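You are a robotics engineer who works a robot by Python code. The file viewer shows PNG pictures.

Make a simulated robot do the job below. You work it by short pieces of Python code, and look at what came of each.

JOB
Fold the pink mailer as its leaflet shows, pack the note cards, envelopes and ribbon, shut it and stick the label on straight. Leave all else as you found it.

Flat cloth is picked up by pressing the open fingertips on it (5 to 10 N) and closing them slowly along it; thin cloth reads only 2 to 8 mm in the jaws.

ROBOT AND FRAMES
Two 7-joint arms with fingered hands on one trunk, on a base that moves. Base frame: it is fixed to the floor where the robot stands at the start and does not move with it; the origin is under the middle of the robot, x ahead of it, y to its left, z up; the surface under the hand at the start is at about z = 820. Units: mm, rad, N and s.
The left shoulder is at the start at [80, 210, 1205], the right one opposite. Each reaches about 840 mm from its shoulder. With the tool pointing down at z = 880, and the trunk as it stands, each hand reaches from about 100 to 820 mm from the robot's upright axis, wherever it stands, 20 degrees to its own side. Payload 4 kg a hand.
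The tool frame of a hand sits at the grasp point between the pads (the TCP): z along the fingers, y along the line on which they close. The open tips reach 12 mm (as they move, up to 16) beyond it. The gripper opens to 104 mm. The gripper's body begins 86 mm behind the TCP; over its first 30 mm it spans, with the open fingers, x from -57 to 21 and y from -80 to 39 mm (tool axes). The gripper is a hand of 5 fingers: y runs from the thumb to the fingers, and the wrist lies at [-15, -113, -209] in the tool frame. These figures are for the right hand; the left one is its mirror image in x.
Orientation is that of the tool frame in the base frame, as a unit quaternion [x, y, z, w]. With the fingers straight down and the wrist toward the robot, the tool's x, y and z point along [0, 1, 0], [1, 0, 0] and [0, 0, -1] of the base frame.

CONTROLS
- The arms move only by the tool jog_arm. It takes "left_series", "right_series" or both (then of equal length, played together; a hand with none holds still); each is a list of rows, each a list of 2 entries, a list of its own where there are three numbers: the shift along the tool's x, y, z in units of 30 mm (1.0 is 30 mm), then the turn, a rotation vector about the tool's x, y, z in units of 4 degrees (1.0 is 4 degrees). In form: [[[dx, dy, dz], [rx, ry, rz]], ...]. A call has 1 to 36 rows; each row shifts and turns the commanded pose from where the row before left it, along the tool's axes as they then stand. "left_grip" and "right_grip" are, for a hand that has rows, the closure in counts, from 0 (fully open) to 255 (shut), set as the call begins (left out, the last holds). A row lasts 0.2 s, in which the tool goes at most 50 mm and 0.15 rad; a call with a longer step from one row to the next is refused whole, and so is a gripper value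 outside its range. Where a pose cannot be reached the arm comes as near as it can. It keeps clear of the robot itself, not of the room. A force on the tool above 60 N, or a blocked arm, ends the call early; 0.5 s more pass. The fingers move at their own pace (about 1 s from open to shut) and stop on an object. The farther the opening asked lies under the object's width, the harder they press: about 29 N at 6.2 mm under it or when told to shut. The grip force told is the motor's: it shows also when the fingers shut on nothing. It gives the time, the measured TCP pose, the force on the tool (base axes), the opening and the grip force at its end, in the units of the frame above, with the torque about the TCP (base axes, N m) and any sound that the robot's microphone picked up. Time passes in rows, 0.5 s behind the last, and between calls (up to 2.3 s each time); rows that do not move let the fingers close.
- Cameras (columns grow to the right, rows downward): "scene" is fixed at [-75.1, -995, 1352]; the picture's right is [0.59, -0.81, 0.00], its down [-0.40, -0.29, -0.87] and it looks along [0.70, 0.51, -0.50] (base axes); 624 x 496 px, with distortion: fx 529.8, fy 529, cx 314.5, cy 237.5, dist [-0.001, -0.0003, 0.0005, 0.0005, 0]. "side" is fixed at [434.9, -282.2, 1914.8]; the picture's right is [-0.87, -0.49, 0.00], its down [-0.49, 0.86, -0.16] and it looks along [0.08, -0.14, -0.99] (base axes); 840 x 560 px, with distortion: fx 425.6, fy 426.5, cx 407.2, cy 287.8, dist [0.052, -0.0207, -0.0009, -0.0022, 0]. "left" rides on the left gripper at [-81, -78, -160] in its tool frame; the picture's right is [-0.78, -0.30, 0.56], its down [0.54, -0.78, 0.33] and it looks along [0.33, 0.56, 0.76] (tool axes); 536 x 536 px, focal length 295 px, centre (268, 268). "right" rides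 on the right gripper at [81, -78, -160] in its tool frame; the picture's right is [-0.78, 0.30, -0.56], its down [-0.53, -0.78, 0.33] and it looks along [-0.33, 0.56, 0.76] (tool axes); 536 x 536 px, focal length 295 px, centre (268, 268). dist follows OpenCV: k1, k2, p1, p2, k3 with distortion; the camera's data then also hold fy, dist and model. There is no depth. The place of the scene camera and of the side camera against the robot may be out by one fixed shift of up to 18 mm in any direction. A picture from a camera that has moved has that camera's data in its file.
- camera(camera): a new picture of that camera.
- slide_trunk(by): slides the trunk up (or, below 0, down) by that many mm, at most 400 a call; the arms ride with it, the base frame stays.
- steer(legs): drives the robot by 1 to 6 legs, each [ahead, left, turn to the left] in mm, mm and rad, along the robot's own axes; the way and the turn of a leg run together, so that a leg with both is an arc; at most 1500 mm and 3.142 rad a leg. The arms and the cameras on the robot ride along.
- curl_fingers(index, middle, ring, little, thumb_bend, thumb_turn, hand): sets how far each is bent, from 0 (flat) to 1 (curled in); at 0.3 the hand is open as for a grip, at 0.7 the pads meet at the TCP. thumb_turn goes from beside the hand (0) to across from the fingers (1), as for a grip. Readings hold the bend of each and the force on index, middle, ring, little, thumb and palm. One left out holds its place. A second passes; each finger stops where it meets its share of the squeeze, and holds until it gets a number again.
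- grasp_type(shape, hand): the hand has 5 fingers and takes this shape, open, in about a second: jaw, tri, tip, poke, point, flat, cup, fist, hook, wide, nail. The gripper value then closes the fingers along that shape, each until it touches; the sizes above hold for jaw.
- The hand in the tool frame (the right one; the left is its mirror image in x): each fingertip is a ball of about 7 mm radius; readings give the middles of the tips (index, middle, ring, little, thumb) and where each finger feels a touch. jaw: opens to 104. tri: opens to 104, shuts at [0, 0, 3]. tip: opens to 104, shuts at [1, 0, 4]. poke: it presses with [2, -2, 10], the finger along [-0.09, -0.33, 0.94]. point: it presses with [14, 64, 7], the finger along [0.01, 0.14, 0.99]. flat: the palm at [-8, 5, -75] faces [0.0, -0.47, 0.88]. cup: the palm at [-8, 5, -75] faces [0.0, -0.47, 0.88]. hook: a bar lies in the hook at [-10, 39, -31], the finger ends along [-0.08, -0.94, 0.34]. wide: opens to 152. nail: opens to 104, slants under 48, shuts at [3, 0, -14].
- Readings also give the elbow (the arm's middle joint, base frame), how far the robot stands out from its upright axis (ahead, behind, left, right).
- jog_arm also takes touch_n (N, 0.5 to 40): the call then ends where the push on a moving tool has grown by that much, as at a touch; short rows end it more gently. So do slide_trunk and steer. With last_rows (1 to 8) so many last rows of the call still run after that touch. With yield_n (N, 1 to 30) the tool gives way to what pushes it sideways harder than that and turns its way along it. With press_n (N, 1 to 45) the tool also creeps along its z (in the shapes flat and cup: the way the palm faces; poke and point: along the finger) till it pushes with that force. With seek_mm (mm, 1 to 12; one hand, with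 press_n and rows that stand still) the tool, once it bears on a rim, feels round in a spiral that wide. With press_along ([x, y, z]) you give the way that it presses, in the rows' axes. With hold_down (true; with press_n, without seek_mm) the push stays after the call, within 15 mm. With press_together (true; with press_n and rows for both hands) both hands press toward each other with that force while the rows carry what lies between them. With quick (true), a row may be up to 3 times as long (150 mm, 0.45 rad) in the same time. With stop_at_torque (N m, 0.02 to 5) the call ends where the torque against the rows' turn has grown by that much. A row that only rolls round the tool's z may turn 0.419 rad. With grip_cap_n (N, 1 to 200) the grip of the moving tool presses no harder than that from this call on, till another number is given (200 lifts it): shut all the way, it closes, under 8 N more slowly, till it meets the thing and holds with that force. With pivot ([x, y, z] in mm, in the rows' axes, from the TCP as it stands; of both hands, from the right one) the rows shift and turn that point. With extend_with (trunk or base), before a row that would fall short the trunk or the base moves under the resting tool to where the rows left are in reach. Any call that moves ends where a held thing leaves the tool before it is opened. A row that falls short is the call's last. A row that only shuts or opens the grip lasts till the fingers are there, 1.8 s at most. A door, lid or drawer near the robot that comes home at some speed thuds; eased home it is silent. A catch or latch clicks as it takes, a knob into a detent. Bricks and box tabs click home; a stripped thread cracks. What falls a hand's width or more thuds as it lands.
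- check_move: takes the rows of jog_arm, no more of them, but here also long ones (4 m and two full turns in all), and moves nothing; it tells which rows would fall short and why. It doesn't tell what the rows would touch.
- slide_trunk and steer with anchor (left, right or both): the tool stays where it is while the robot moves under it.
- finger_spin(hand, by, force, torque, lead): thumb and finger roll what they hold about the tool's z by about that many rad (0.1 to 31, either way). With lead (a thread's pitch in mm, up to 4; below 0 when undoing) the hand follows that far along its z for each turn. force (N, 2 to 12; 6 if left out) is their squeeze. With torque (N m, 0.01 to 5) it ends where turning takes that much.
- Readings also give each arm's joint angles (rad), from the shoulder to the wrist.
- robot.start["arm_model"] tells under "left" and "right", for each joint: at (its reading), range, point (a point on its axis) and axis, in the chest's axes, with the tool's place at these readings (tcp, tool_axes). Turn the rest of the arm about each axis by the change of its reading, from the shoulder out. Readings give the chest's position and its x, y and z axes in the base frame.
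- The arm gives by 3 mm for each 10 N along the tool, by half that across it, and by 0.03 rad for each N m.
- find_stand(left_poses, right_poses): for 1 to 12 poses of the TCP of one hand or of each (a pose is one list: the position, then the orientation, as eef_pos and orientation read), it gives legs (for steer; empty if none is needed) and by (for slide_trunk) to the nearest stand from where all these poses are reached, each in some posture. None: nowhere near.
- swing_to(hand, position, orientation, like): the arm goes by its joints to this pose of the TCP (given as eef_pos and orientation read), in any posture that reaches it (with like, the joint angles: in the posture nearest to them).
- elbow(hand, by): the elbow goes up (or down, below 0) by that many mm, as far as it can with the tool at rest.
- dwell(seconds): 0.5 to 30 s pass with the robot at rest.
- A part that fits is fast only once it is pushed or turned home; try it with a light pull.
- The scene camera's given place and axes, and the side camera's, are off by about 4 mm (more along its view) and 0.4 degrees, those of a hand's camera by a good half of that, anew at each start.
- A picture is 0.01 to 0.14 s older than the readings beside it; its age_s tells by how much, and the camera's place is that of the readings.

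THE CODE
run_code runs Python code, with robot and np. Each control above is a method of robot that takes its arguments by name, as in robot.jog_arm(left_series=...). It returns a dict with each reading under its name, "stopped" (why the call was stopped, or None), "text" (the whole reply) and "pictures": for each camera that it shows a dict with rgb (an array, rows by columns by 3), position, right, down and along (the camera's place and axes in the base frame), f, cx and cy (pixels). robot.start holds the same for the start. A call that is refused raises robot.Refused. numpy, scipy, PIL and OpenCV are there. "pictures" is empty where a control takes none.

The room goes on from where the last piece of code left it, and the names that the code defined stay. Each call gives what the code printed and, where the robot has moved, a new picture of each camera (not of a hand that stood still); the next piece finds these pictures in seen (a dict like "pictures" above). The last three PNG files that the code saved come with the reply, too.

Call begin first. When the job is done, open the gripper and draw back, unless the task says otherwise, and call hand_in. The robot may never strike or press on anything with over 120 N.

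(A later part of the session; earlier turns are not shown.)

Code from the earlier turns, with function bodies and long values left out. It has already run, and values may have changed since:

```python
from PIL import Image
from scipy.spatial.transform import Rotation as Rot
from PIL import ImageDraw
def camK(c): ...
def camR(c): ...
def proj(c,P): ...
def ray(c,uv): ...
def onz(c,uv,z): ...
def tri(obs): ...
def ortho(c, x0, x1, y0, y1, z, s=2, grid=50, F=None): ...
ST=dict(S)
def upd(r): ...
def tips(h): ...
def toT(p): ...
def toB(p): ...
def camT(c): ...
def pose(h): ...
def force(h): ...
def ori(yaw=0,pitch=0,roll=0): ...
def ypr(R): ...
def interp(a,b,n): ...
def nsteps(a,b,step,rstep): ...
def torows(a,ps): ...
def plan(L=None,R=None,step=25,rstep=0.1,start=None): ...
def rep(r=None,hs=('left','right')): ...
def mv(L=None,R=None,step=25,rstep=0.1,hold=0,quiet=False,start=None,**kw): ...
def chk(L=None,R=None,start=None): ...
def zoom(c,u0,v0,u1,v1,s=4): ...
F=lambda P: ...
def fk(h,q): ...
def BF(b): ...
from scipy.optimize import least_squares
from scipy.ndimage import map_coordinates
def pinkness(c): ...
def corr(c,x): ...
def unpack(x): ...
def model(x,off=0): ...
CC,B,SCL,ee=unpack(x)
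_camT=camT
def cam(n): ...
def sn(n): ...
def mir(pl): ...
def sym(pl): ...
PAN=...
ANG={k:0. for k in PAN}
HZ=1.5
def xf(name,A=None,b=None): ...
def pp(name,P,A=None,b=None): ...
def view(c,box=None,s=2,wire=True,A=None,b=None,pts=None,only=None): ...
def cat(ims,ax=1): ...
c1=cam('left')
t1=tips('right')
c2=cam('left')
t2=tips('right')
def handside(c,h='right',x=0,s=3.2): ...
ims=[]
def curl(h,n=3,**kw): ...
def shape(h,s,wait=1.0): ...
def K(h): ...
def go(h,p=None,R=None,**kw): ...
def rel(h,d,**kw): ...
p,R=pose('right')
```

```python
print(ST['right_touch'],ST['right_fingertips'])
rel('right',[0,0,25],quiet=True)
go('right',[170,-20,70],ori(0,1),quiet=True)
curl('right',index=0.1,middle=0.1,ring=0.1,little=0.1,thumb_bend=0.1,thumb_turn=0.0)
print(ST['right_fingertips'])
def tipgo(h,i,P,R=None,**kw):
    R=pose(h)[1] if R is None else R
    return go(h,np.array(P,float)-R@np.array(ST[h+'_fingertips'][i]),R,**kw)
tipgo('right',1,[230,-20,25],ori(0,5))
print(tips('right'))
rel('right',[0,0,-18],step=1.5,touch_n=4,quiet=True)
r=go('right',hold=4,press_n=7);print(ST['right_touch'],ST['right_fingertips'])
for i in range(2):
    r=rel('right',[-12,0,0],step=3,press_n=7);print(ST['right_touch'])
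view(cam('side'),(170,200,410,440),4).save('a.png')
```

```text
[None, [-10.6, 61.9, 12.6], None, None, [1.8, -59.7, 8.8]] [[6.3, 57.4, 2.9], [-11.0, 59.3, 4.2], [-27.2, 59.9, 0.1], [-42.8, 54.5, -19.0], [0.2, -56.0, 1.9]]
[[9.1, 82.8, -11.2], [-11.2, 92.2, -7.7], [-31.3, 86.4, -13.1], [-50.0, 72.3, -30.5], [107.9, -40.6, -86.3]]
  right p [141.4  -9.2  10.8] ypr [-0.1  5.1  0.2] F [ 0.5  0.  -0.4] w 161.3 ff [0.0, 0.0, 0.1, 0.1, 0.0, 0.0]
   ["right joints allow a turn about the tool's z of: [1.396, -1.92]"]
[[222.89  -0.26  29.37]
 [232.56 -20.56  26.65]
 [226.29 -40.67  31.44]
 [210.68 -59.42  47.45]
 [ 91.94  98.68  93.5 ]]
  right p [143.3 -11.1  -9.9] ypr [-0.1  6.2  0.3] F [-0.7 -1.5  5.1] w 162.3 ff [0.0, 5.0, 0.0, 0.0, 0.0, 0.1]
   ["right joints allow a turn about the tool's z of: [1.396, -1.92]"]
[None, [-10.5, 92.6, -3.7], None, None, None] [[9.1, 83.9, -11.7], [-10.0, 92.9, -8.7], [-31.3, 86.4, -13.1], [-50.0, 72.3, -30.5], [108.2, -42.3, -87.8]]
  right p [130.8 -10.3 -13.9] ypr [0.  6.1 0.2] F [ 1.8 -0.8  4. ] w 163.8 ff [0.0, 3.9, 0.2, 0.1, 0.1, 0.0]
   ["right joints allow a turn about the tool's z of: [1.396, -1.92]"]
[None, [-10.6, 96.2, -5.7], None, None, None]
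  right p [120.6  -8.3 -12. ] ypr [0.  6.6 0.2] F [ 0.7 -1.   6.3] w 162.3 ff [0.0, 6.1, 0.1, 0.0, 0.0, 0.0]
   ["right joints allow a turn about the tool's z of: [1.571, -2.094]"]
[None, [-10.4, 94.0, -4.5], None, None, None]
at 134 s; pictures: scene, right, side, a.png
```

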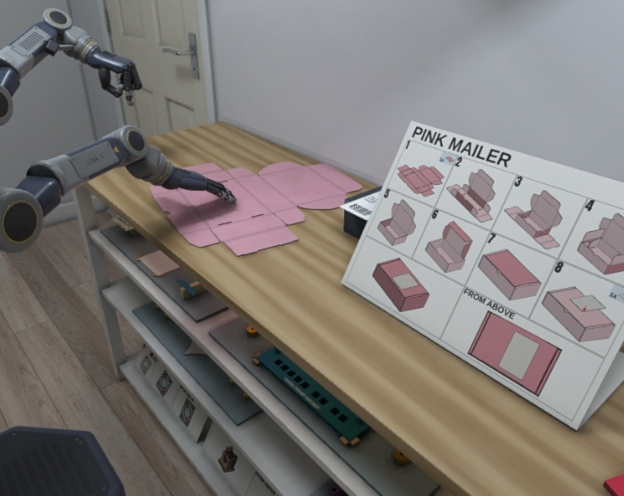

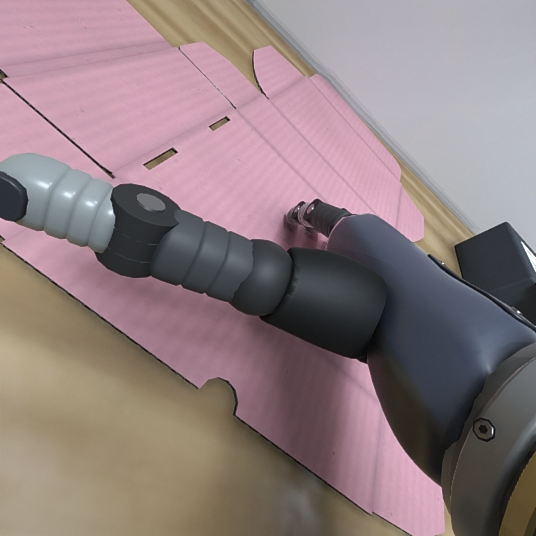

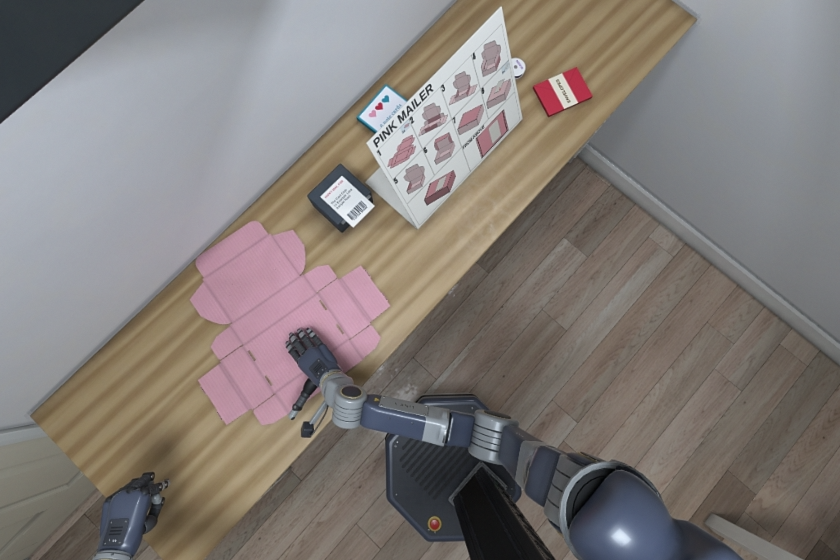

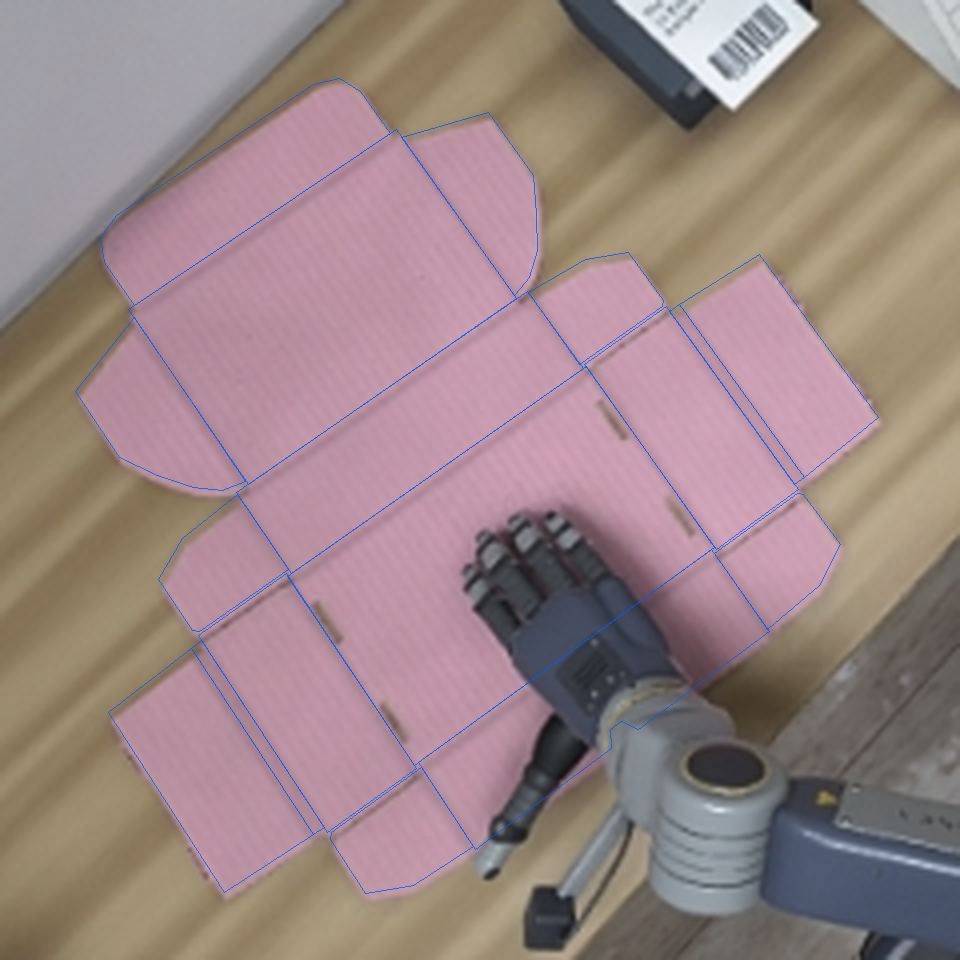

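```python
from matplotlib.path import Path as MPath
```

```text
Traceback (most recent call last):
  File "code14", line 2, in <module>
    from matplotlib.path import Path as MPath
ModuleNotFoundError: No module named 'matplotlib'
at 134 s; pictures: none, as the robot has not moved
```

```python
def inpoly(pl,Q):
    pl=np.array(pl,float);x,y=Q[:,0],Q[:,1];ins=np.zeros(len(Q),bool)
    for a,b in zip(pl,np.roll(pl,-1,0)):
        if a[1]!=b[1]: ins^=((a[1]>y)!=(b[1]>y))&(x<(b[0]-a[0])*(y-a[1])/(b[1]-a[1])+a[0])
    return ins
SAMP={}
for n,(par,hp,ax,pl) in PAN.items():
    pl=np.array(pl,float);Pp=[];Nn=[]
    for a,b in zip(pl,np.roll(pl,-1,0)):
        Ln=np.linalg.norm(b-a)
        if Ln<12: continue
        d=(b-a)/Ln;nn=np.array([-d[1],d[0]])
        if inpoly(pl,((a+b)/2+nn)[None])[0]: nn=-nn
        for t in np.arange(4,Ln-3,5): Pp.append(a+d*t);Nn.append(nn)
    SAMP[n]=(np.array(Pp),np.array(Nn))
def hits(c,uv,A=None,b=None):
    r=ray(c,uv);best=np.full(len(r),np.inf)
    for n in PAN:
        Rm,t=xf(n,A,b);o=(c['position']-t)@Rm;d=r@Rm
        s=-o[2]/np.where(abs(d[:,2])<1e-9,1e-9,d[:,2]);Q=o+d*s[:,None]
        ok=(s>0)&inpoly(PAN[n][3],Q);best=np.where(ok&(s<best),s,best)
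    return best
def fit(cams,keys=('x','y','a'),rngs=(14,8,5,3),only=None,apply=True):
    # silhouette fit: pink against not pink
    global B
    b=np.array(B,float);A=dict(ANG)
    def unp(v):
        bb=b.copy();AA=dict(A)
        for k,z in zip(keys,v):
            if k in('x','y','a'): bb['xya'.index(k)]=z
            else: AA[k]=z
        return AA,bb
    v=np.array([b['xya'.index(k)] if k in('x','y','a') else A[k] for k in keys]);v0=v.copy()
    for rg in rngs:
        AA,bb=unp(v);D=[]
        for c in cams:
            pk=pinkness(c);Rr=c['rgb'][...,0].astype(float);H,W=pk.shape
            for n in (only or PAN):
                Pp,Nn=SAMP[n];Rm,t=xf(n,AA,bb);sg=np.sign(((c['position']-t)@Rm)[2])
                P3=np.c_[Pp,np.full(len(Pp),1.5*sg)];Q=P3@Rm.T+t;u=proj(c,Q)
                tg=proj(c,Q+np.c_[-Nn[:,1],Nn[:,0],0*Nn[:,0]]@Rm.T)-u;o=proj(c,Q+np.c_[Nn,0*Nn[:,0]]@Rm.T)-u
                m=np.c_[-tg[:,1],tg[:,0]];m/=np.linalg.norm(m,axis=1)[:,None];m*=np.sign(np.sum(m*o,1))[:,None]
                pxmm=c['f']/np.linalg.norm(Q-c['position'],axis=1);w=np.maximum(rg*pxmm,3)
                ok=np.all(np.isfinite(u),1)&np.all(np.isfinite(m),1);u=np.nan_to_num(u);m=np.nan_to_num(m)
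                ok&=(u[:,0]>w)&(u[:,0]<W-w)&(u[:,1]>w)&(u[:,1]<H-w)
                if not ok.any(): continue
                ok&=~np.isfinite(hits(c,u+m*np.maximum(4*pxmm,2)[:,None],AA,bb))
                for j in np.where(ok)[0]:
                    ts=np.linspace(-w[j],w[j],41);UV=u[j]+ts[:,None]*m[j]
                    V=map_coordinates(pk,[UV[:,1]-.5,UV[:,0]-.5],order=1);G=map_coordinates(Rr,[UV[-3:,1]-.5,UV[-3:,0]-.5],order=1).mean()
                    a_,b_=V[:4].mean(),V[-4:].mean()
                    if a_>25 and b_<12 and G>105:
                        th=(a_+b_)/2;k=np.argmax(V<th)
                        if k>0:
                            f=(V[k-1]-th)/(V[k-1]-V[k]);D.append((id(c),n,P3[j],UV[k-1]*(1-f)+UV[k]*f,m[j]/pxmm[j]))
        G={}
        for d in D: G.setdefault((d[0],d[1]),[]).append(d[2:])
        G={k:[np.array(z) for z in zip(*g)] for k,g in G.items()};cm={id(c):c for c in cams}
        def res(v):
            AA,bb=unp(v)
            return np.concatenate([np.sum((proj(cm[k[0]],pp(k[1],g[0],AA,bb))-g[1])*g[2],1) for k,g in G.items()]+[(v-v0)*0.02])
        sol=least_squares(res,v,loss='soft_l1');v=sol.x
    cnt={}
    for k,g in G.items(): cnt[k[1]]=cnt.get(k[1],0)+len(g[0])
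    print('fit',dict(zip(keys,v.round(1).tolist())),'med',round(float(np.median(abs(sol.fun))),2),cnt)
    if apply:
        AA,B=unp(v);ANG.update(AA)
fit([cam('side'),cam('scene'),cam('right')])
r=go('right',hold=4,press_n=12);print(tips('right')[1])
r=rel('right',[-24,24,0],step=2,press_n=12);print(ST['right_touch'],tips('right')[1])
fit([cam('side'),cam('scene')],rngs=(40,25,14,8,5,3))
```

```text
fit {'x': 193.6, 'y': -12.6, 'a': -10.4} med 0.58 {'F': 52, 'lid': 11, 'T': 138, 'FEL': 33, 'KEL': 57, 'IL': 81, 'WL': 96, 'FER': 49, 'KER': 35, 'IR': 95, 'WR': 82, 'K': 1, 'SL': 4, 'SR': 1}
  right p [121.1  -9.8 -14.2] ypr [-0.1  7.6  0.2] F [-0.9 -1.5 10.9] w 162.4 ff [0.1, 11.5, 0.0, 0.0, 0.1, 0.0]
   ["right joints allow a turn about the tool's z of: [1.396, -2.094]"]
[213.29 -20.03   6.81]
  right p [100.2  13.8 -16. ] ypr [-0.7  7.7  0.2] F [ 2.6 -5.6 12.9] w 163.3 ff [0.8, 10.5, 1.1, 0.1, 0.1, 0.1]
   ["right joints allow a turn about the tool's z of: [1.396, -2.269]"]
[[10.4, 84.4, -7.1], [-10.7, 96.0, -6.9], [-28.5, 86.2, -7.1], None, None] [193.65   1.94   6.66]
fit {'x': 187.6, 'y': -6.2, 'a': -10.9} med 0.53 {'F': 15, 'lid': 8, 'T': 101, 'FEL': 25, 'KEL': 39, 'IL': 80, 'WL': 64, 'FER': 40, 'KER': 35, 'IR': 95, 'WR': 57, 'K': 1, 'SL': 4, 'SR': 1}
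at 140 s; pictures: scene, right, side
```

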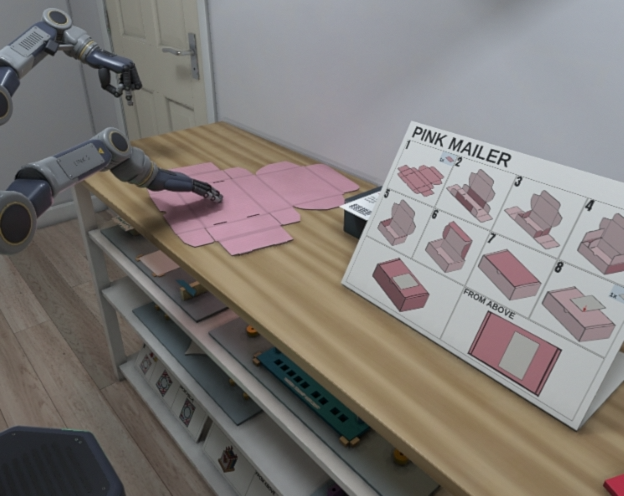

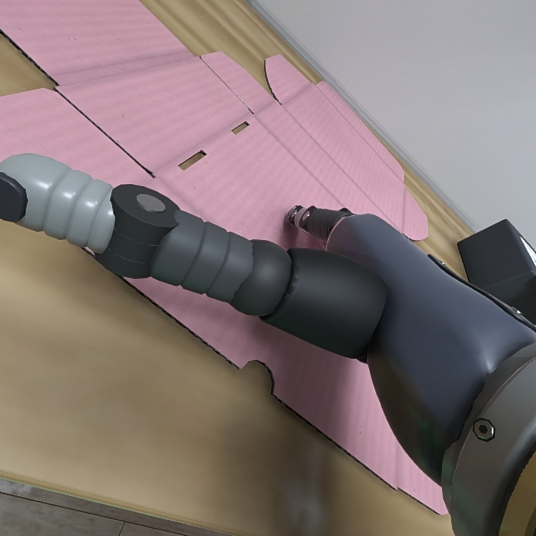

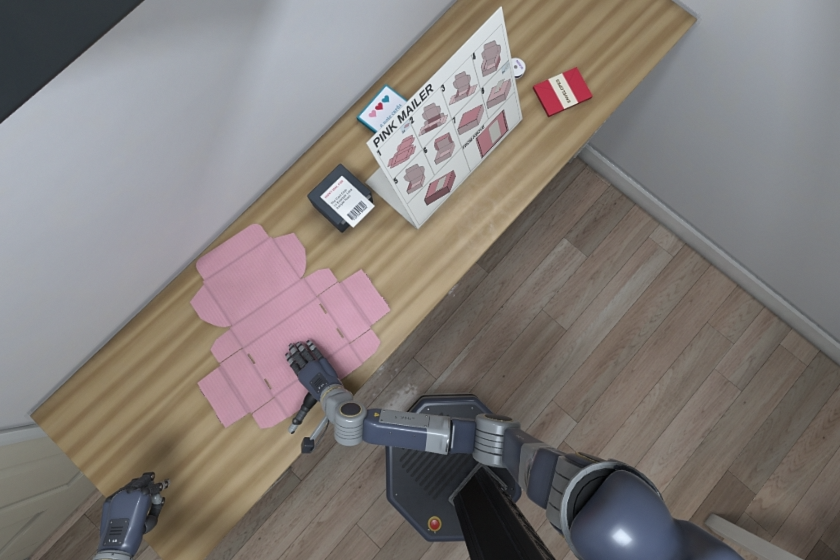

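```python
def LB(x,y,z=0): return BF(B)([x,y,z])
def toL(P): return (np.array(P,float)-[B[0],B[1],0])@Rot.from_euler('z',B[2],degrees=True).as_matrix()
def lo(yaw=0,pitch=0,roll=0): return ori(yaw+B[2],pitch,roll)
rel('right',[0,0,70],quiet=True)
go('right',LB(-140,-90,70),lo(0,0),quiet=True)
shape('right','nail');go('right',hold=6,right_grip=150,quiet=True);print(ST['right_fingertips'])
shape('left','jaw')
go('left',LB(5,40,100),lo(-80,1.5));go('left',LB(5,40,22),lo(-80,1.5),quiet=True)
rel('left',[0,0,-15],step=1.5,touch_n=4,quiet=True)
r=go('left',hold=5,press_n=14,hold_down=True);print(toL(tips('left')))
tipgo('right',4,LB(-155,-65,16),lo(0,2),quiet=True);print(toL(tips('right')))
rel('right',[0,0,-14],step=1,touch_n=2.5);print(toL(tips('right')),ST['right_touch'],ST['right_fingertips'])
```

```text
[[0.8, 29.3, -14.4], [-9.7, -4.3, -46.8], [-24.9, -6.3, -55.1], [-37.6, -7.7, -62.3], [0.9, -28.9, -15.2]]
  left p [201.4  32.6 100.9] ypr [-90.8   1.4  -0.3] F [-0.8  0.6 -0.6] w 102.1 ff [0.1, 0.1, 0.0, 0.1, 0.0, 0.0]
   ["left joints allow a turn about the tool's z of: [0.0, -2.793]"]
  left p [195.3  32.5  36.2] ypr [-90.8   1.6   0.7] F [-0.4  0.3  0.3] w 102.1 ff [0.0, 0.1, 0.0, 0.1, 0.0, 0.1]
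   ['left hand out of reach, approached as far as the arm can: row 2 (row 2: joint 4 at its end (1 is at the shoulder); short by 0.0 mm and 0.0 rad)', "left joints allow a turn about the tool's z of: [0.0, -2.793]"]
[[  5.16 -19.38  34.32]
 [ 21.12 -17.15  34.13]
 [ 38.9  -15.1   37.77]
 [ 52.04  -8.64  56.83]
 [-10.47  98.51  32.57]]
[[ -99.66  -64.79   17.51]
 [-134.2   -75.29   48.9 ]
 [-136.51  -90.52   57.05]
 [-138.18 -103.26   64.13]
 [-157.86  -64.36   16.7 ]]
  right p [ 50.9 -46.8  -3.4] ypr [-11.2   1.7   0.5] F [0.3 1.  1.6] w 43.3 ff [1.2, 0.1, 0.0, 0.1, 0.1, 0.0]
  STOPPED: stopped in row 9 (right hand): the force on the tool changed by as much as was asked; the commanded pose now lies on the row's line, as far along as the tool got
   ["right joints allow a turn about the tool's z of: [2.269, -3.491]", "stopped in row 9 (right hand): the force on the tool changed by as much as was asked; the commanded pose now lies on the row's line, as far along as the tool got"]
[[ -97.64  -65.22   11.87]
 [-132.25  -75.83   43.16]
 [-134.58  -91.09   51.25]
 [-136.27 -103.85   58.28]
 [-155.84  -64.79   10.94]] [[5.0, 25.8, -6.0], None, None, None, None] [[0.8, 29.3, -14.4], [-9.7, -4.3, -46.8], [-24.9, -6.3, -55.1], [-37.6, -7.7, -62.3], [0.9, -28.9, -15.2]]
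at 161 s; pictures: scene, right, left, side
```

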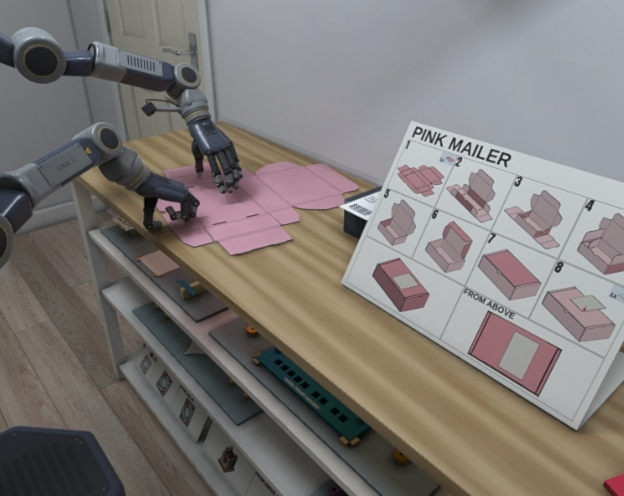

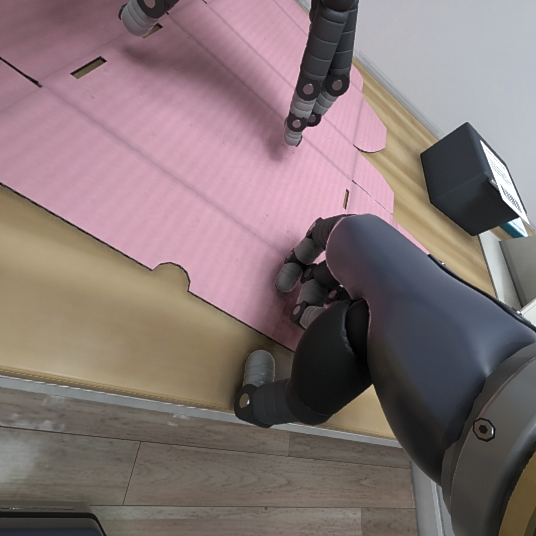

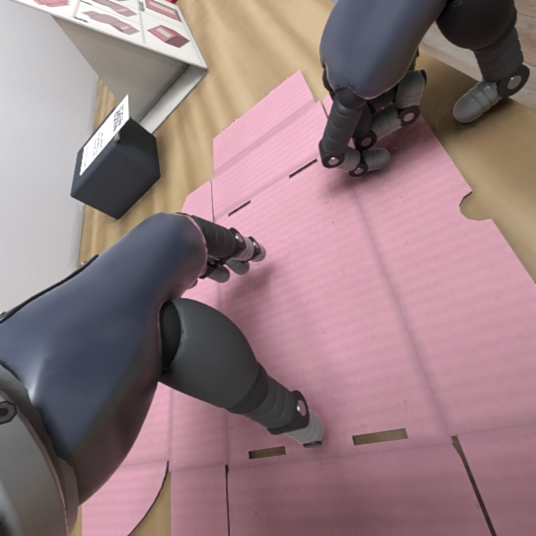

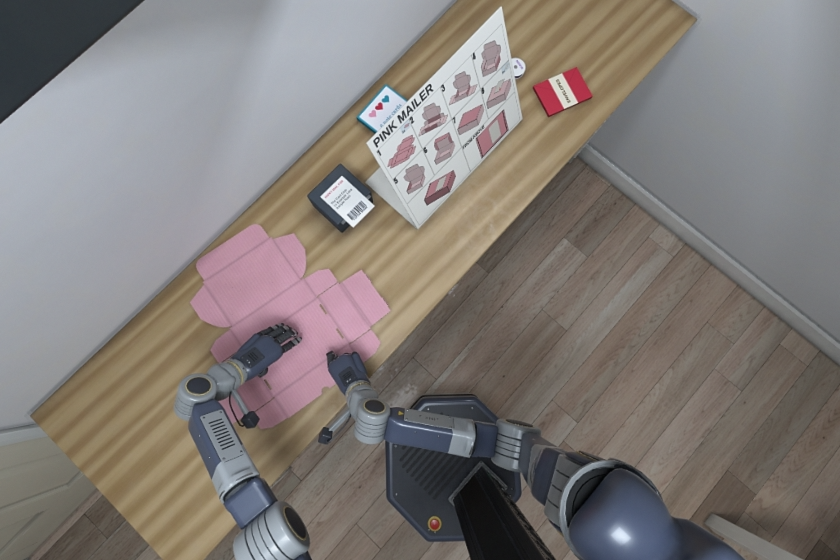

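```python
print(r['text'])
for h in('left','right'):
    p,R,pts=fk(h,ST[h+'_joint angles']); print(h,p,pose(h)[0]); print(pts)
```

```text
t: 157.8
left_eef_pos: [703.6, -138.0, 856.2]
left_orientation: [0.992, -0.126, 0.004, 0.015]
left_contact_force: [-0.3, 0.4, 0.3]
left_mean force: [0.05, 0.25, -0.04]
left_still pressing with: 14
left_ft_torque: [0.0, 0.02, 0.0]
left_gripper_width: 102.1
left_finger_force: 0.0
left_shape: jaw
left_bend: [0.3, 0.3, 0.3, 0.3, 0.32, 0.97]
left_finger forces: [0.0, 0.1, 0.0, 0.1, 0.0, 0.1]
left_fingertips: [[-5.5, 58.7, 3.5], [10.6, 59.3, 3.9], [28.5, 60.5, 0.5], [42.8, 57.0, -18.5], [-0.2, -60.1, 1.9]]
left_joint angles: [-0.098, 1.173, -0.103, 0.044, 0.822, -1.227, -1.74]
left_elbow: [469.8, 76.6, 1152.4]
left hand out of reach, approached as far as the arm can: row 2 (row 2: joint 4 at its end (1 is at the shoulder); short by 0.0 mm and 0.0 rad)
right_eef_pos: [522.0, -197.6, 890.7]
right_orientation: [0.841, 0.541, -0.002, 0.002]
right_contact_force: [0.1, 0.1, -0.5]
right_mean force: [-0.25, 0.05, 0.0]
right_ft_torque: [0.0, 0.0, 0.01]
right_gripper_width: 43.9
right_finger_force: 0.0
right_shape: nail
right_bend: [0.63, 0.93, 0.95, 0.96, 0.41, 1.0]
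right_finger forces: [0.0, 0.0, 0.0, 0.0, 0.1, 0.0]
right_fingertips: [[0.8, 29.3, -14.4], [-9.7, -4.3, -46.8], [-24.9, -6.3, -55.1], [-37.6, -7.7, -62.3], [0.9, -28.9, -15.2]]
right_joint angles: [-0.394, 0.155, -0.138, 1.745, -0.398, -1.4, 0.688]
right_elbow: [143.4, -242.6, 986.8]
left joints allow a turn about the tool's z of: [0.0, -2.793]
trunk travel left (down, up): [-660.0, 180.0]
robot x, y, heading: [90.9, -24.0, -0.245]
stands out: [685.0, 270.0, 281.0, 294.0]
chest position: [92.1, -22.9, 1283.9]
chest axes: [[0.9707, -0.2401, -0.0028], [0.2401, 0.9708, -0.0001], [0.0027, -0.0006, 1.0]]
left [191.86  32.21  36.64] [194.41  30.94  36.  ]
[[-348.39  210.18  533.76]
 [-348.48  210.07  463.76]
 [-266.04  201.64  428.71]
 [ -81.08  184.55  328.65]
 [  15.11  172.14  313.84]
 [ 205.13  151.67  242.68]
 [ 205.47  107.92  188.03]]
right [ 49.08 -45.81  -2.99] [ 50.94 -46.83  -3.4 ]
[[-349.8  -209.83  534.11]
 [-349.84 -209.97  464.11]
 [-336.51 -204.13  375.31]
 [-322.17 -201.43  164.85]
 [-242.99 -149.53  190.4 ]
 [ -71.92  -38.91  202.38]
 [ -28.8   -47.02  147.81]]
at 161 s; pictures: none, as the robot has not moved
```

```python
mv(L=(pose('left')[0]+[-90,0,50],None),R=(pose('right')[0]+[-20,0,85],None))
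r=upd(robot.steer(legs=[[80,0,0]]));rep(r)
r=upd(robot.slide_trunk(by=-30));rep(r);print(toT(ST['chest position']))
def press(h,N,hold_down=True,n=5,**kw):
    return go(h,hold=n,press_n=N,hold_down=hold_down,**kw)
go('left',LB(5,30,22),lo(-80,1.5))
rel('left',[0,0,-15],step=1.5,touch_n=4,quiet=True)
press('left',14);print(toL(tips('left')),ST['left_joint angles'])
tipgo('right',4,LB(-155,-65,16),lo(0,5),quiet=True);print(toL(tips('right')))
rel('right',[0,0,-14],step=1,touch_n=2.5);print(toL(tips('right')),ST['right_touch'],ST['right_fingertips'])
```

```text
left p [103.5  32.9  83.6] ypr [-90.7   1.4   0.5] F [-0.2  0.1 -0.6] w 102.1 ff [0.0, 0.0, 0.0, 0.1, 0.1, 0.1]
  right p [ 31.9 -45.4  81.2] ypr [-11.2   1.5   0.5] F [-0.2 -0.7  0.6] w 43.2 ff [0.1, 0.1, 0.0, 0.0, 0.1, 0.1]
   ["left joints allow a turn about the tool's z of: [1.047, -1.92]", "right joints allow a turn about the tool's z of: [2.793, -4.014]"]
  left p [183.1  33.1  83.6] ypr [-90.7   1.4   0.5] F [-1.1  1.4  0.4] w 102.1 ff [0.1, 0.0, 0.0, 0.0, 0.0, 0.0]
  right p [111.7 -44.5  79.7] ypr [-11.2   1.5   0.5] F [ 0.6 -0.6 -0.2] w 43.2 ff [0.1, 0.0, 0.1, 0.0, 0.1, 0.0]
  left p [183.1  32.3  55.1] ypr [-90.7   1.4   0.5] F [-0.6 -0.6  0.3] w 102.1 ff [0.0, 0.0, 0.0, 0.0, 0.1, 0.0]
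  right p [111.  -46.6  50.2] ypr [-11.2   1.5   0.5] F [ 0.2 -0.3  0.3] w 43.2 ff [0.0, 0.0, 0.0, 0.1, 0.1, 0.0]
[-347.28   -1.21  435.1 ]
  left p [198.1  23.1  20.1] ypr [-91.1   1.4   0.1] F [-0.5 -0.3 -0.1] w 102.1 ff [0.0, 0.0, 0.1, 0.0, 0.0, 0.1]
   ["left joints allow a turn about the tool's z of: [0.698, -1.92]"]
  left p [198.9  22.6  13.3] ypr [-91.3   1.5   0.2] F [ 0.2  0.3 -0.7] w 100.1 ff [0.0, 0.1, 0.0, 0.0, 0.4, 0.0]
  STOPPED: stopped in row 8 (left hand): the force on the tool changed by as much as was asked; the commanded pose now lies on the row's line, as far along as the tool got
   ["left joints allow a turn about the tool's z of: [0.524, -1.92]", "stopped in row 8 (left hand): the force on the tool changed by as much as was asked; the commanded pose now lies on the row's line, as far along as the tool got"]
  left p [198.8  21.9  12.1] ypr [-91.3   2.5   0.7] F [-2.3  0.8 13. ] w 101.6 ff [0.0, 10.3, 0.0, 0.0, 3.0, 0.0]
   ["left joints allow a turn about the tool's z of: [0.524, -1.92]"]
[[ 10.11 -29.15  11.05]
 [ 25.41 -25.98  10.41]
 [ 43.88 -25.1   14.53]
 [ 57.03 -18.49  33.52]
 [ -4.69  92.     8.99]] [-0.073, 0.74, -0.14, 0.82, 0.777, -1.45, -1.466]
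[[ -94.64  -63.3    19.95]
 [-131.13  -73.57   50.44]
 [-133.78  -88.8    58.51]
 [-135.75 -101.52   65.53]
 [-152.99  -62.95   16.9 ]]
  right p [ 53.1 -46.4  -4.6] ypr [-10.7   4.6   0. ] F [ 0.  -0.1  1.1] w 43.2 ff [0.0, 0.1, 0.0, 0.0, 0.6, 0.0]
  STOPPED: stopped in row 11 (right hand): the force on the tool changed by as much as was asked; the commanded pose now lies on the row's line, as far along as the tool got
   ["right joints allow a turn about the tool's z of: [1.222, -4.363]", "stopped in row 11 (right hand): the force on the tool changed by as much as was asked; the commanded pose now lies on the row's line, as far along as the tool got"]
[[ -96.14  -64.42   11.04]
 [-132.51  -74.62   41.7 ]
 [-135.14  -89.83   49.81]
 [-137.08 -102.54   56.87]
 [-154.5   -64.08    8.21]] [None, None, None, None, [-2.5, -31.7, -7.2]] [[0.4, 29.5, -13.3], [-9.7, -4.3, -46.8], [-24.9, -6.3, -55.1], [-37.6, -7.7, -62.3], [0.9, -28.9, -15.2]]
at 175 s; pictures: scene, right, left, side
```

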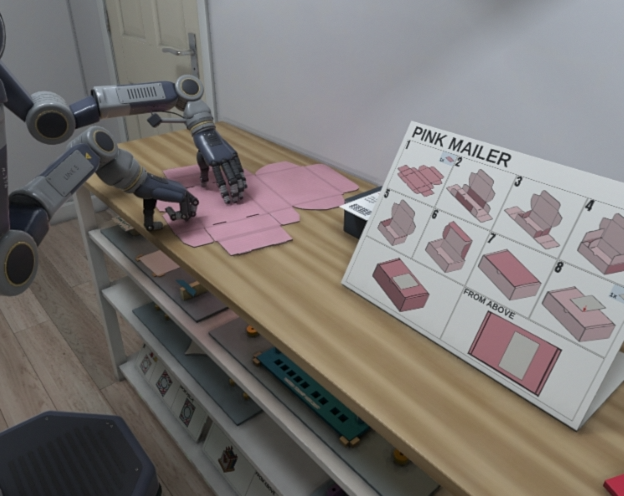

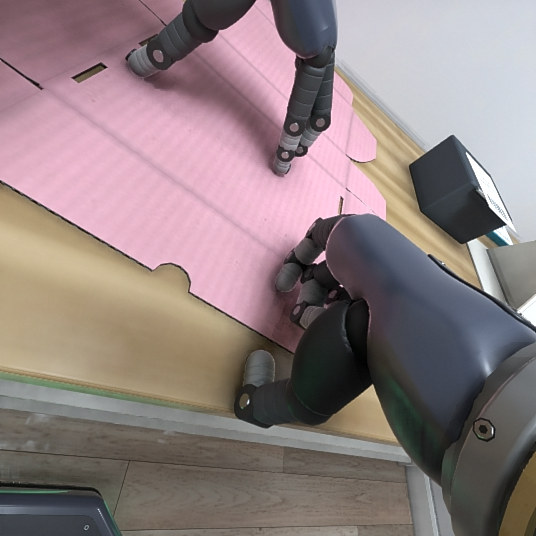

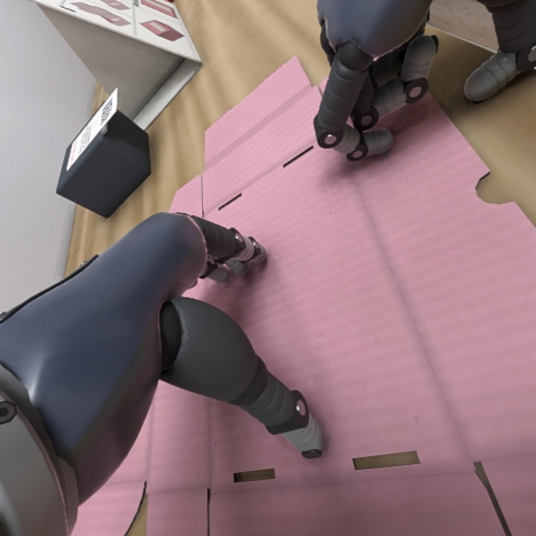

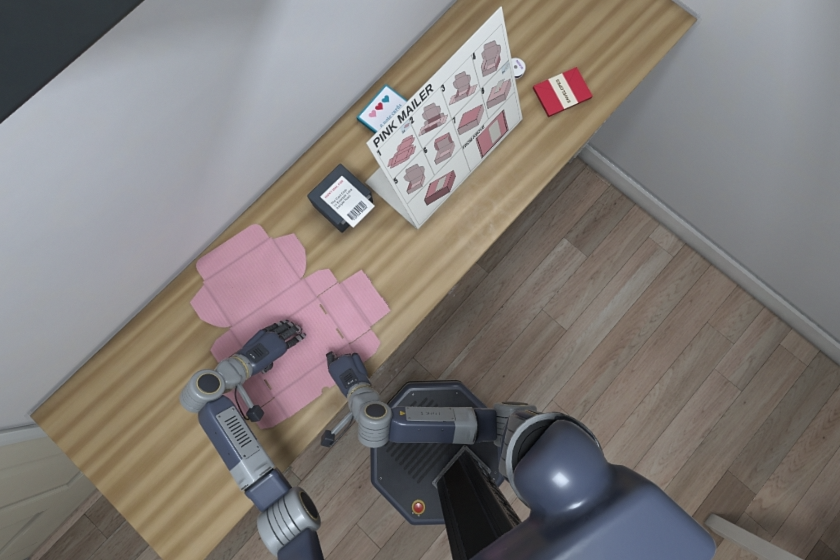

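```python
def ldir(x,y,z=0): return Rot.from_euler('z',B[2],degrees=True).apply([x,y,z])
def tinfo(h,i): 
    t=ST.get(h+'_touch'); p,R=pose(h)
    tt=None if not t or t[i] is None else (toL(p+R@np.array(t[i]))).round(1)
    print('  ',h,'tip',toL(tips(h)[i]).round(1),'touch',tt,'F',(force(h)@Rot.from_euler('z',B[2],degrees=True).as_matrix()).round(1),'ff',ST[h+'_finger forces'])
for d in [8,3,3,3,3,3]:
    r=rel('right',ldir(d,0,0),step=1,press_n=2.5,quiet=True);tinfo('right',4)
    if force('right')[0]<-8: break
rep()
zoom(cam('right'),150,250,350,450,5).save('a.png')
```

```text
right tip [-146.3  -63.2    7.7] touch [-148.1  -67.5   -1.1] F [-1.9 -0.2  3.7] ff [0.0, 0.1, 0.0, 0.1, 3.0, 0.0]
   right tip [-144.1  -63.3    7.8] touch [-146.8  -66.9   -0.4] F [-0.9  0.6  3.8] ff [0.0, 0.0, 0.0, 0.0, 3.5, 0.1]
   right tip [-140.3  -62.9    7.2] touch [-139.6  -67.1   -0.5] F [-2.   0.3  2.1] ff [0.1, 0.0, 0.0, 0.0, 3.3, 0.0]
   right tip [-139.2  -63.5    7.5] touch [-136.   -66.6   -1. ] F [-4.4  1.   2.8] ff [0.0, 0.1, 0.0, 0.1, 6.6, 0.0]
   right tip [-138.1  -62.8    8.4] touch [-132.9  -65.8    0.5] F [-7.  -0.5  2.3] ff [0.1, 0.1, 0.0, 0.0, 9.1, 0.0]
   right tip [-135.   -64.1    7.7] touch [-130.5  -67.7    0.4] F [-8.5 -0.7  2.5] ff [0.0, 0.0, 0.0, 0.0, 9.6, 0.0]
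  left p [200.3  20.3  11.3] ypr [-90.8   2.8   0.9] F [ 1.9  0.3 12.9] w 102.0 ff [0.0, 10.1, 0.0, 0.0, 2.7, 0.0]
  right p [ 72.7 -50.7  -5.3] ypr [-10.7   4.6   0. ] F [-8.5  0.9  2.5] w 42.4 ff [0.0, 0.0, 0.0, 0.0, 9.6, 0.0]
at 182 s; pictures: scene, right, side, a.png
```

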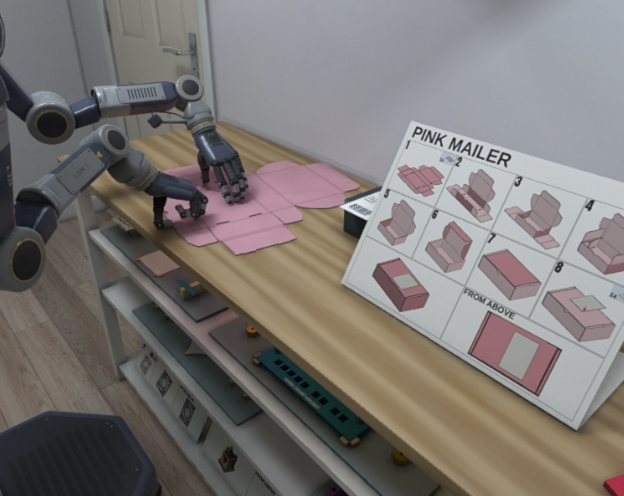

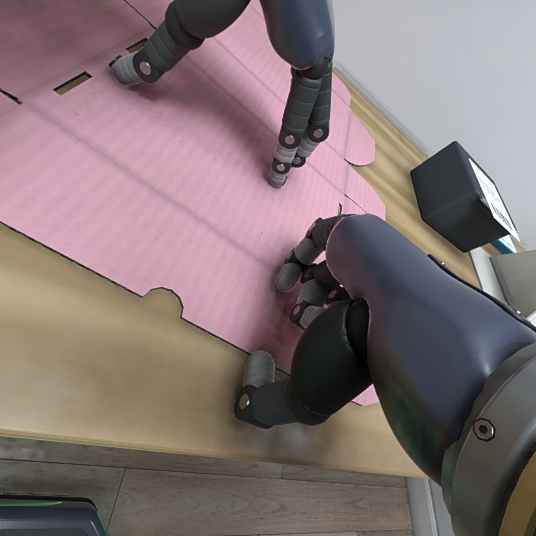

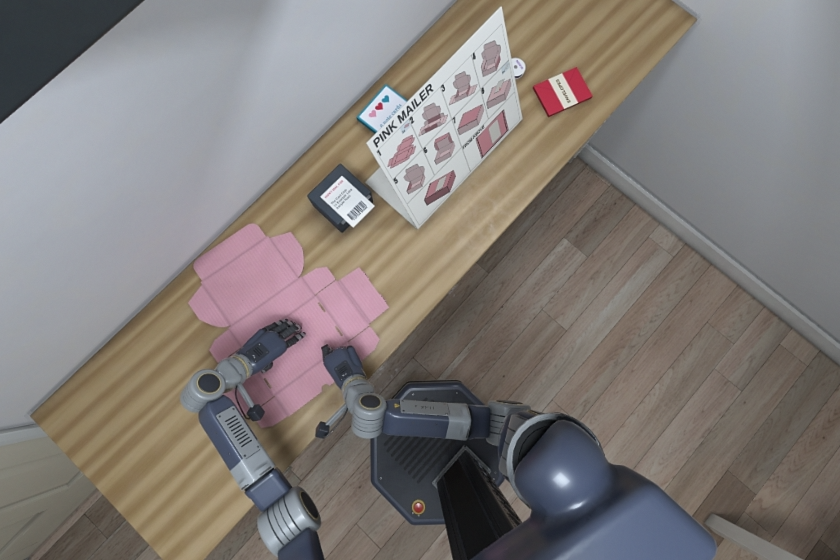

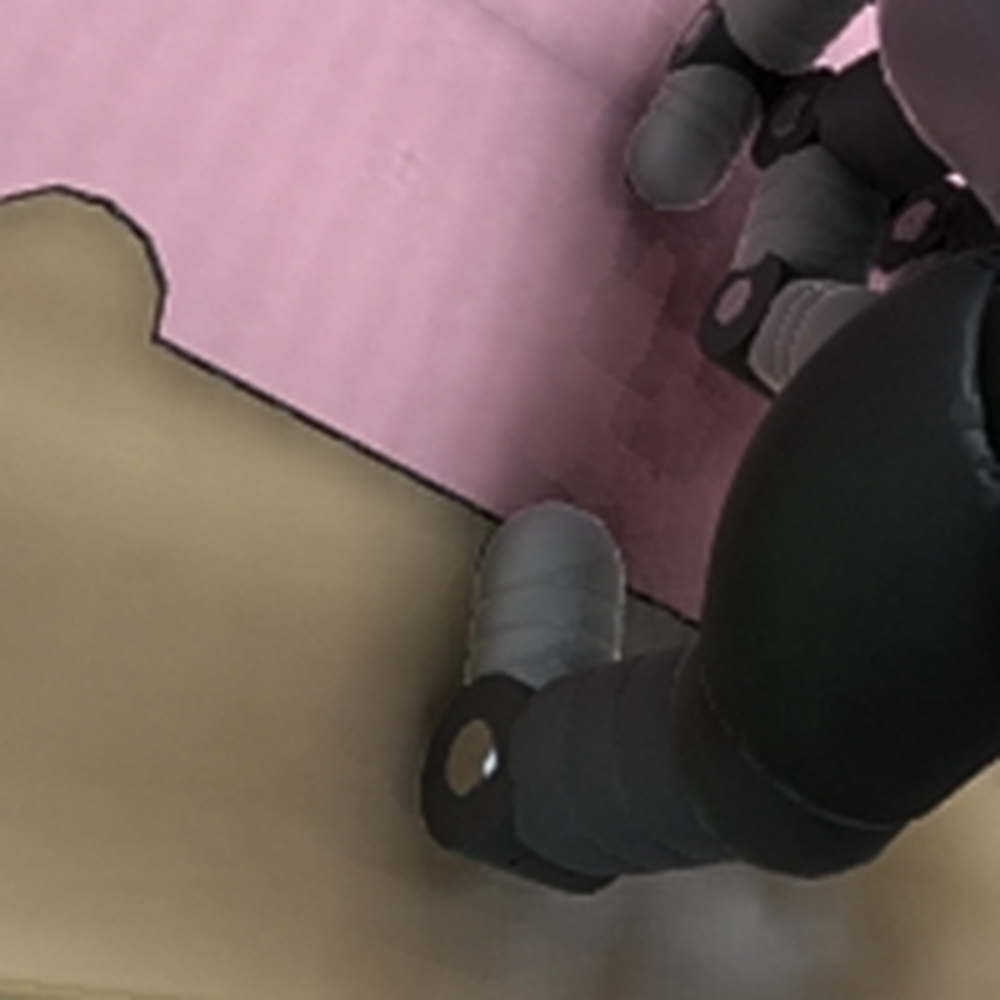

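```python
def jog(h,d,n=1,quiet=True,**kw):
    R=pose(h)[1]; rows=[[(R.T@np.array(d,float)/30/n).tolist(),[0,0,0]]]*n
    r=upd(robot.jog_arm(**{h+'_series':rows},**kw))
    if not quiet or r['stopped']: rep(r,(h,))
    return r
for d in [(0,0,2),(0.5,0,2),(0.5,0,3),(1,0,4)]:
    jog('right',ldir(*d),3);tinfo('right',4)
cat([zoom(cam('right'),100,200,350,450,3),zoom(cam('left'),336,0,536,250,3)]).save('a.png')
```

```text
right tip [-134.   -64.     8.7] touch [-127.9  -67.7    2.3] F [-7.3 -2.7 -0.5] ff [0.0, 0.1, 0.0, 0.0, 7.9, 0.0]
   right tip [-133.1  -64.4   10. ] touch [-127.4  -67.6    2.3] F [-8.6 -1.9 -1.6] ff [0.1, 0.0, 0.0, 0.0, 7.8, 0.0]
   right tip [-132.3  -64.5   13.2] touch [-127.   -67.6    5.7] F [-7.  -0.8 -2. ] ff [0.0, 0.1, 0.0, 0.0, 6.9, 0.0]
   right tip [-129.5  -61.8   21. ] touch [-124.2  -64.9   13.6] F [0.2 0.2 0.3] ff [0.0, 0.0, 0.1, 0.1, 0.0, 0.1]
at 187 s; pictures: scene, right, side, a.png
```

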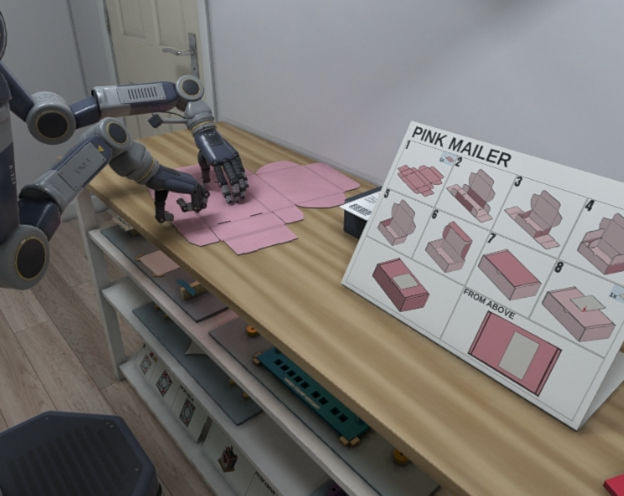

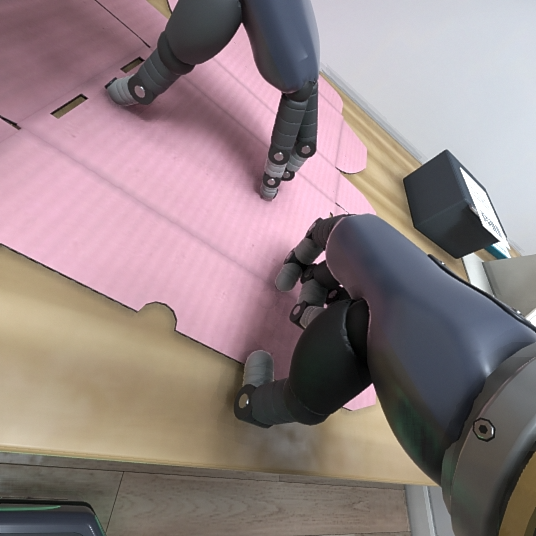

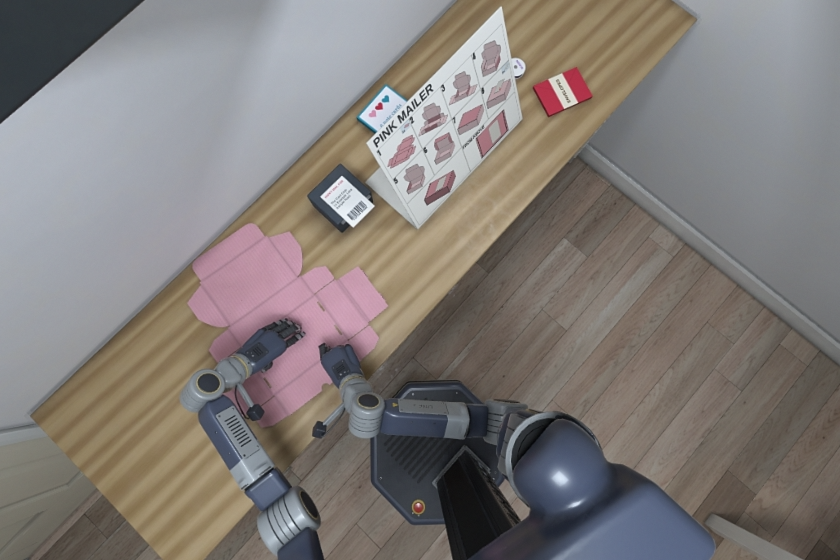

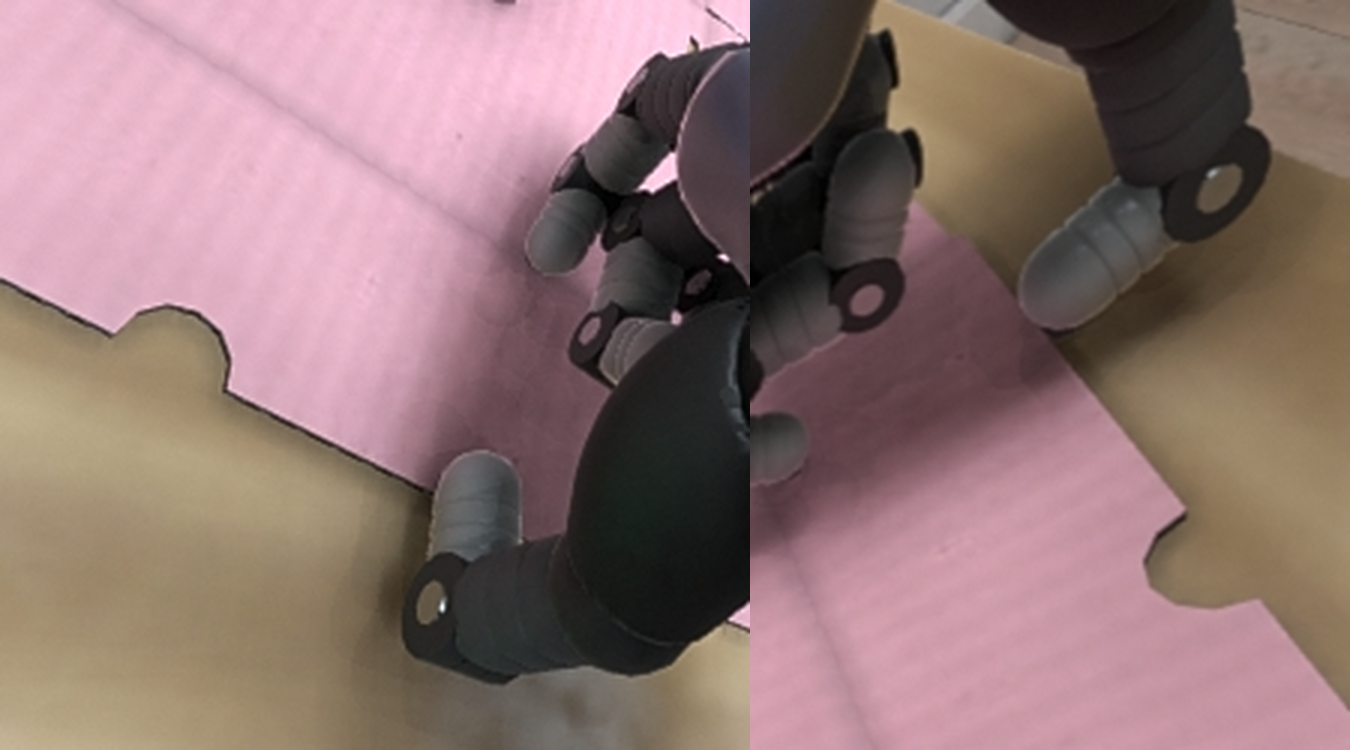

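```python
def cams(ns=('left','right','side','scene')): 
    global CS; CS={n:cam(n) for n in ns}; return list(CS.values())
fit(cams(),keys=('x','y','a','F'))
def show(s=1.5,fn='a.png',**kw): cat([view(CS['left'],s=s,**kw),view(CS['right'],s=s,**kw)]).save(fn)
show()
view(CS['scene'],(130,140,380,280),5).save('b.png')
```

```text
fit {'x': 193.1, 'y': -7.6, 'a': -9.4, 'F': 2.8} med 0.59 {'KEL': 34, 'KER': 59, 'SR': 3, 'IR': 129, 'F': 44, 'lid': 8, 'T': 118, 'WL': 66, 'FER': 41, 'WR': 89, 'FEL': 7, 'K': 1, 'IL': 11}
at 187 s; pictures: a.png, b.png
```

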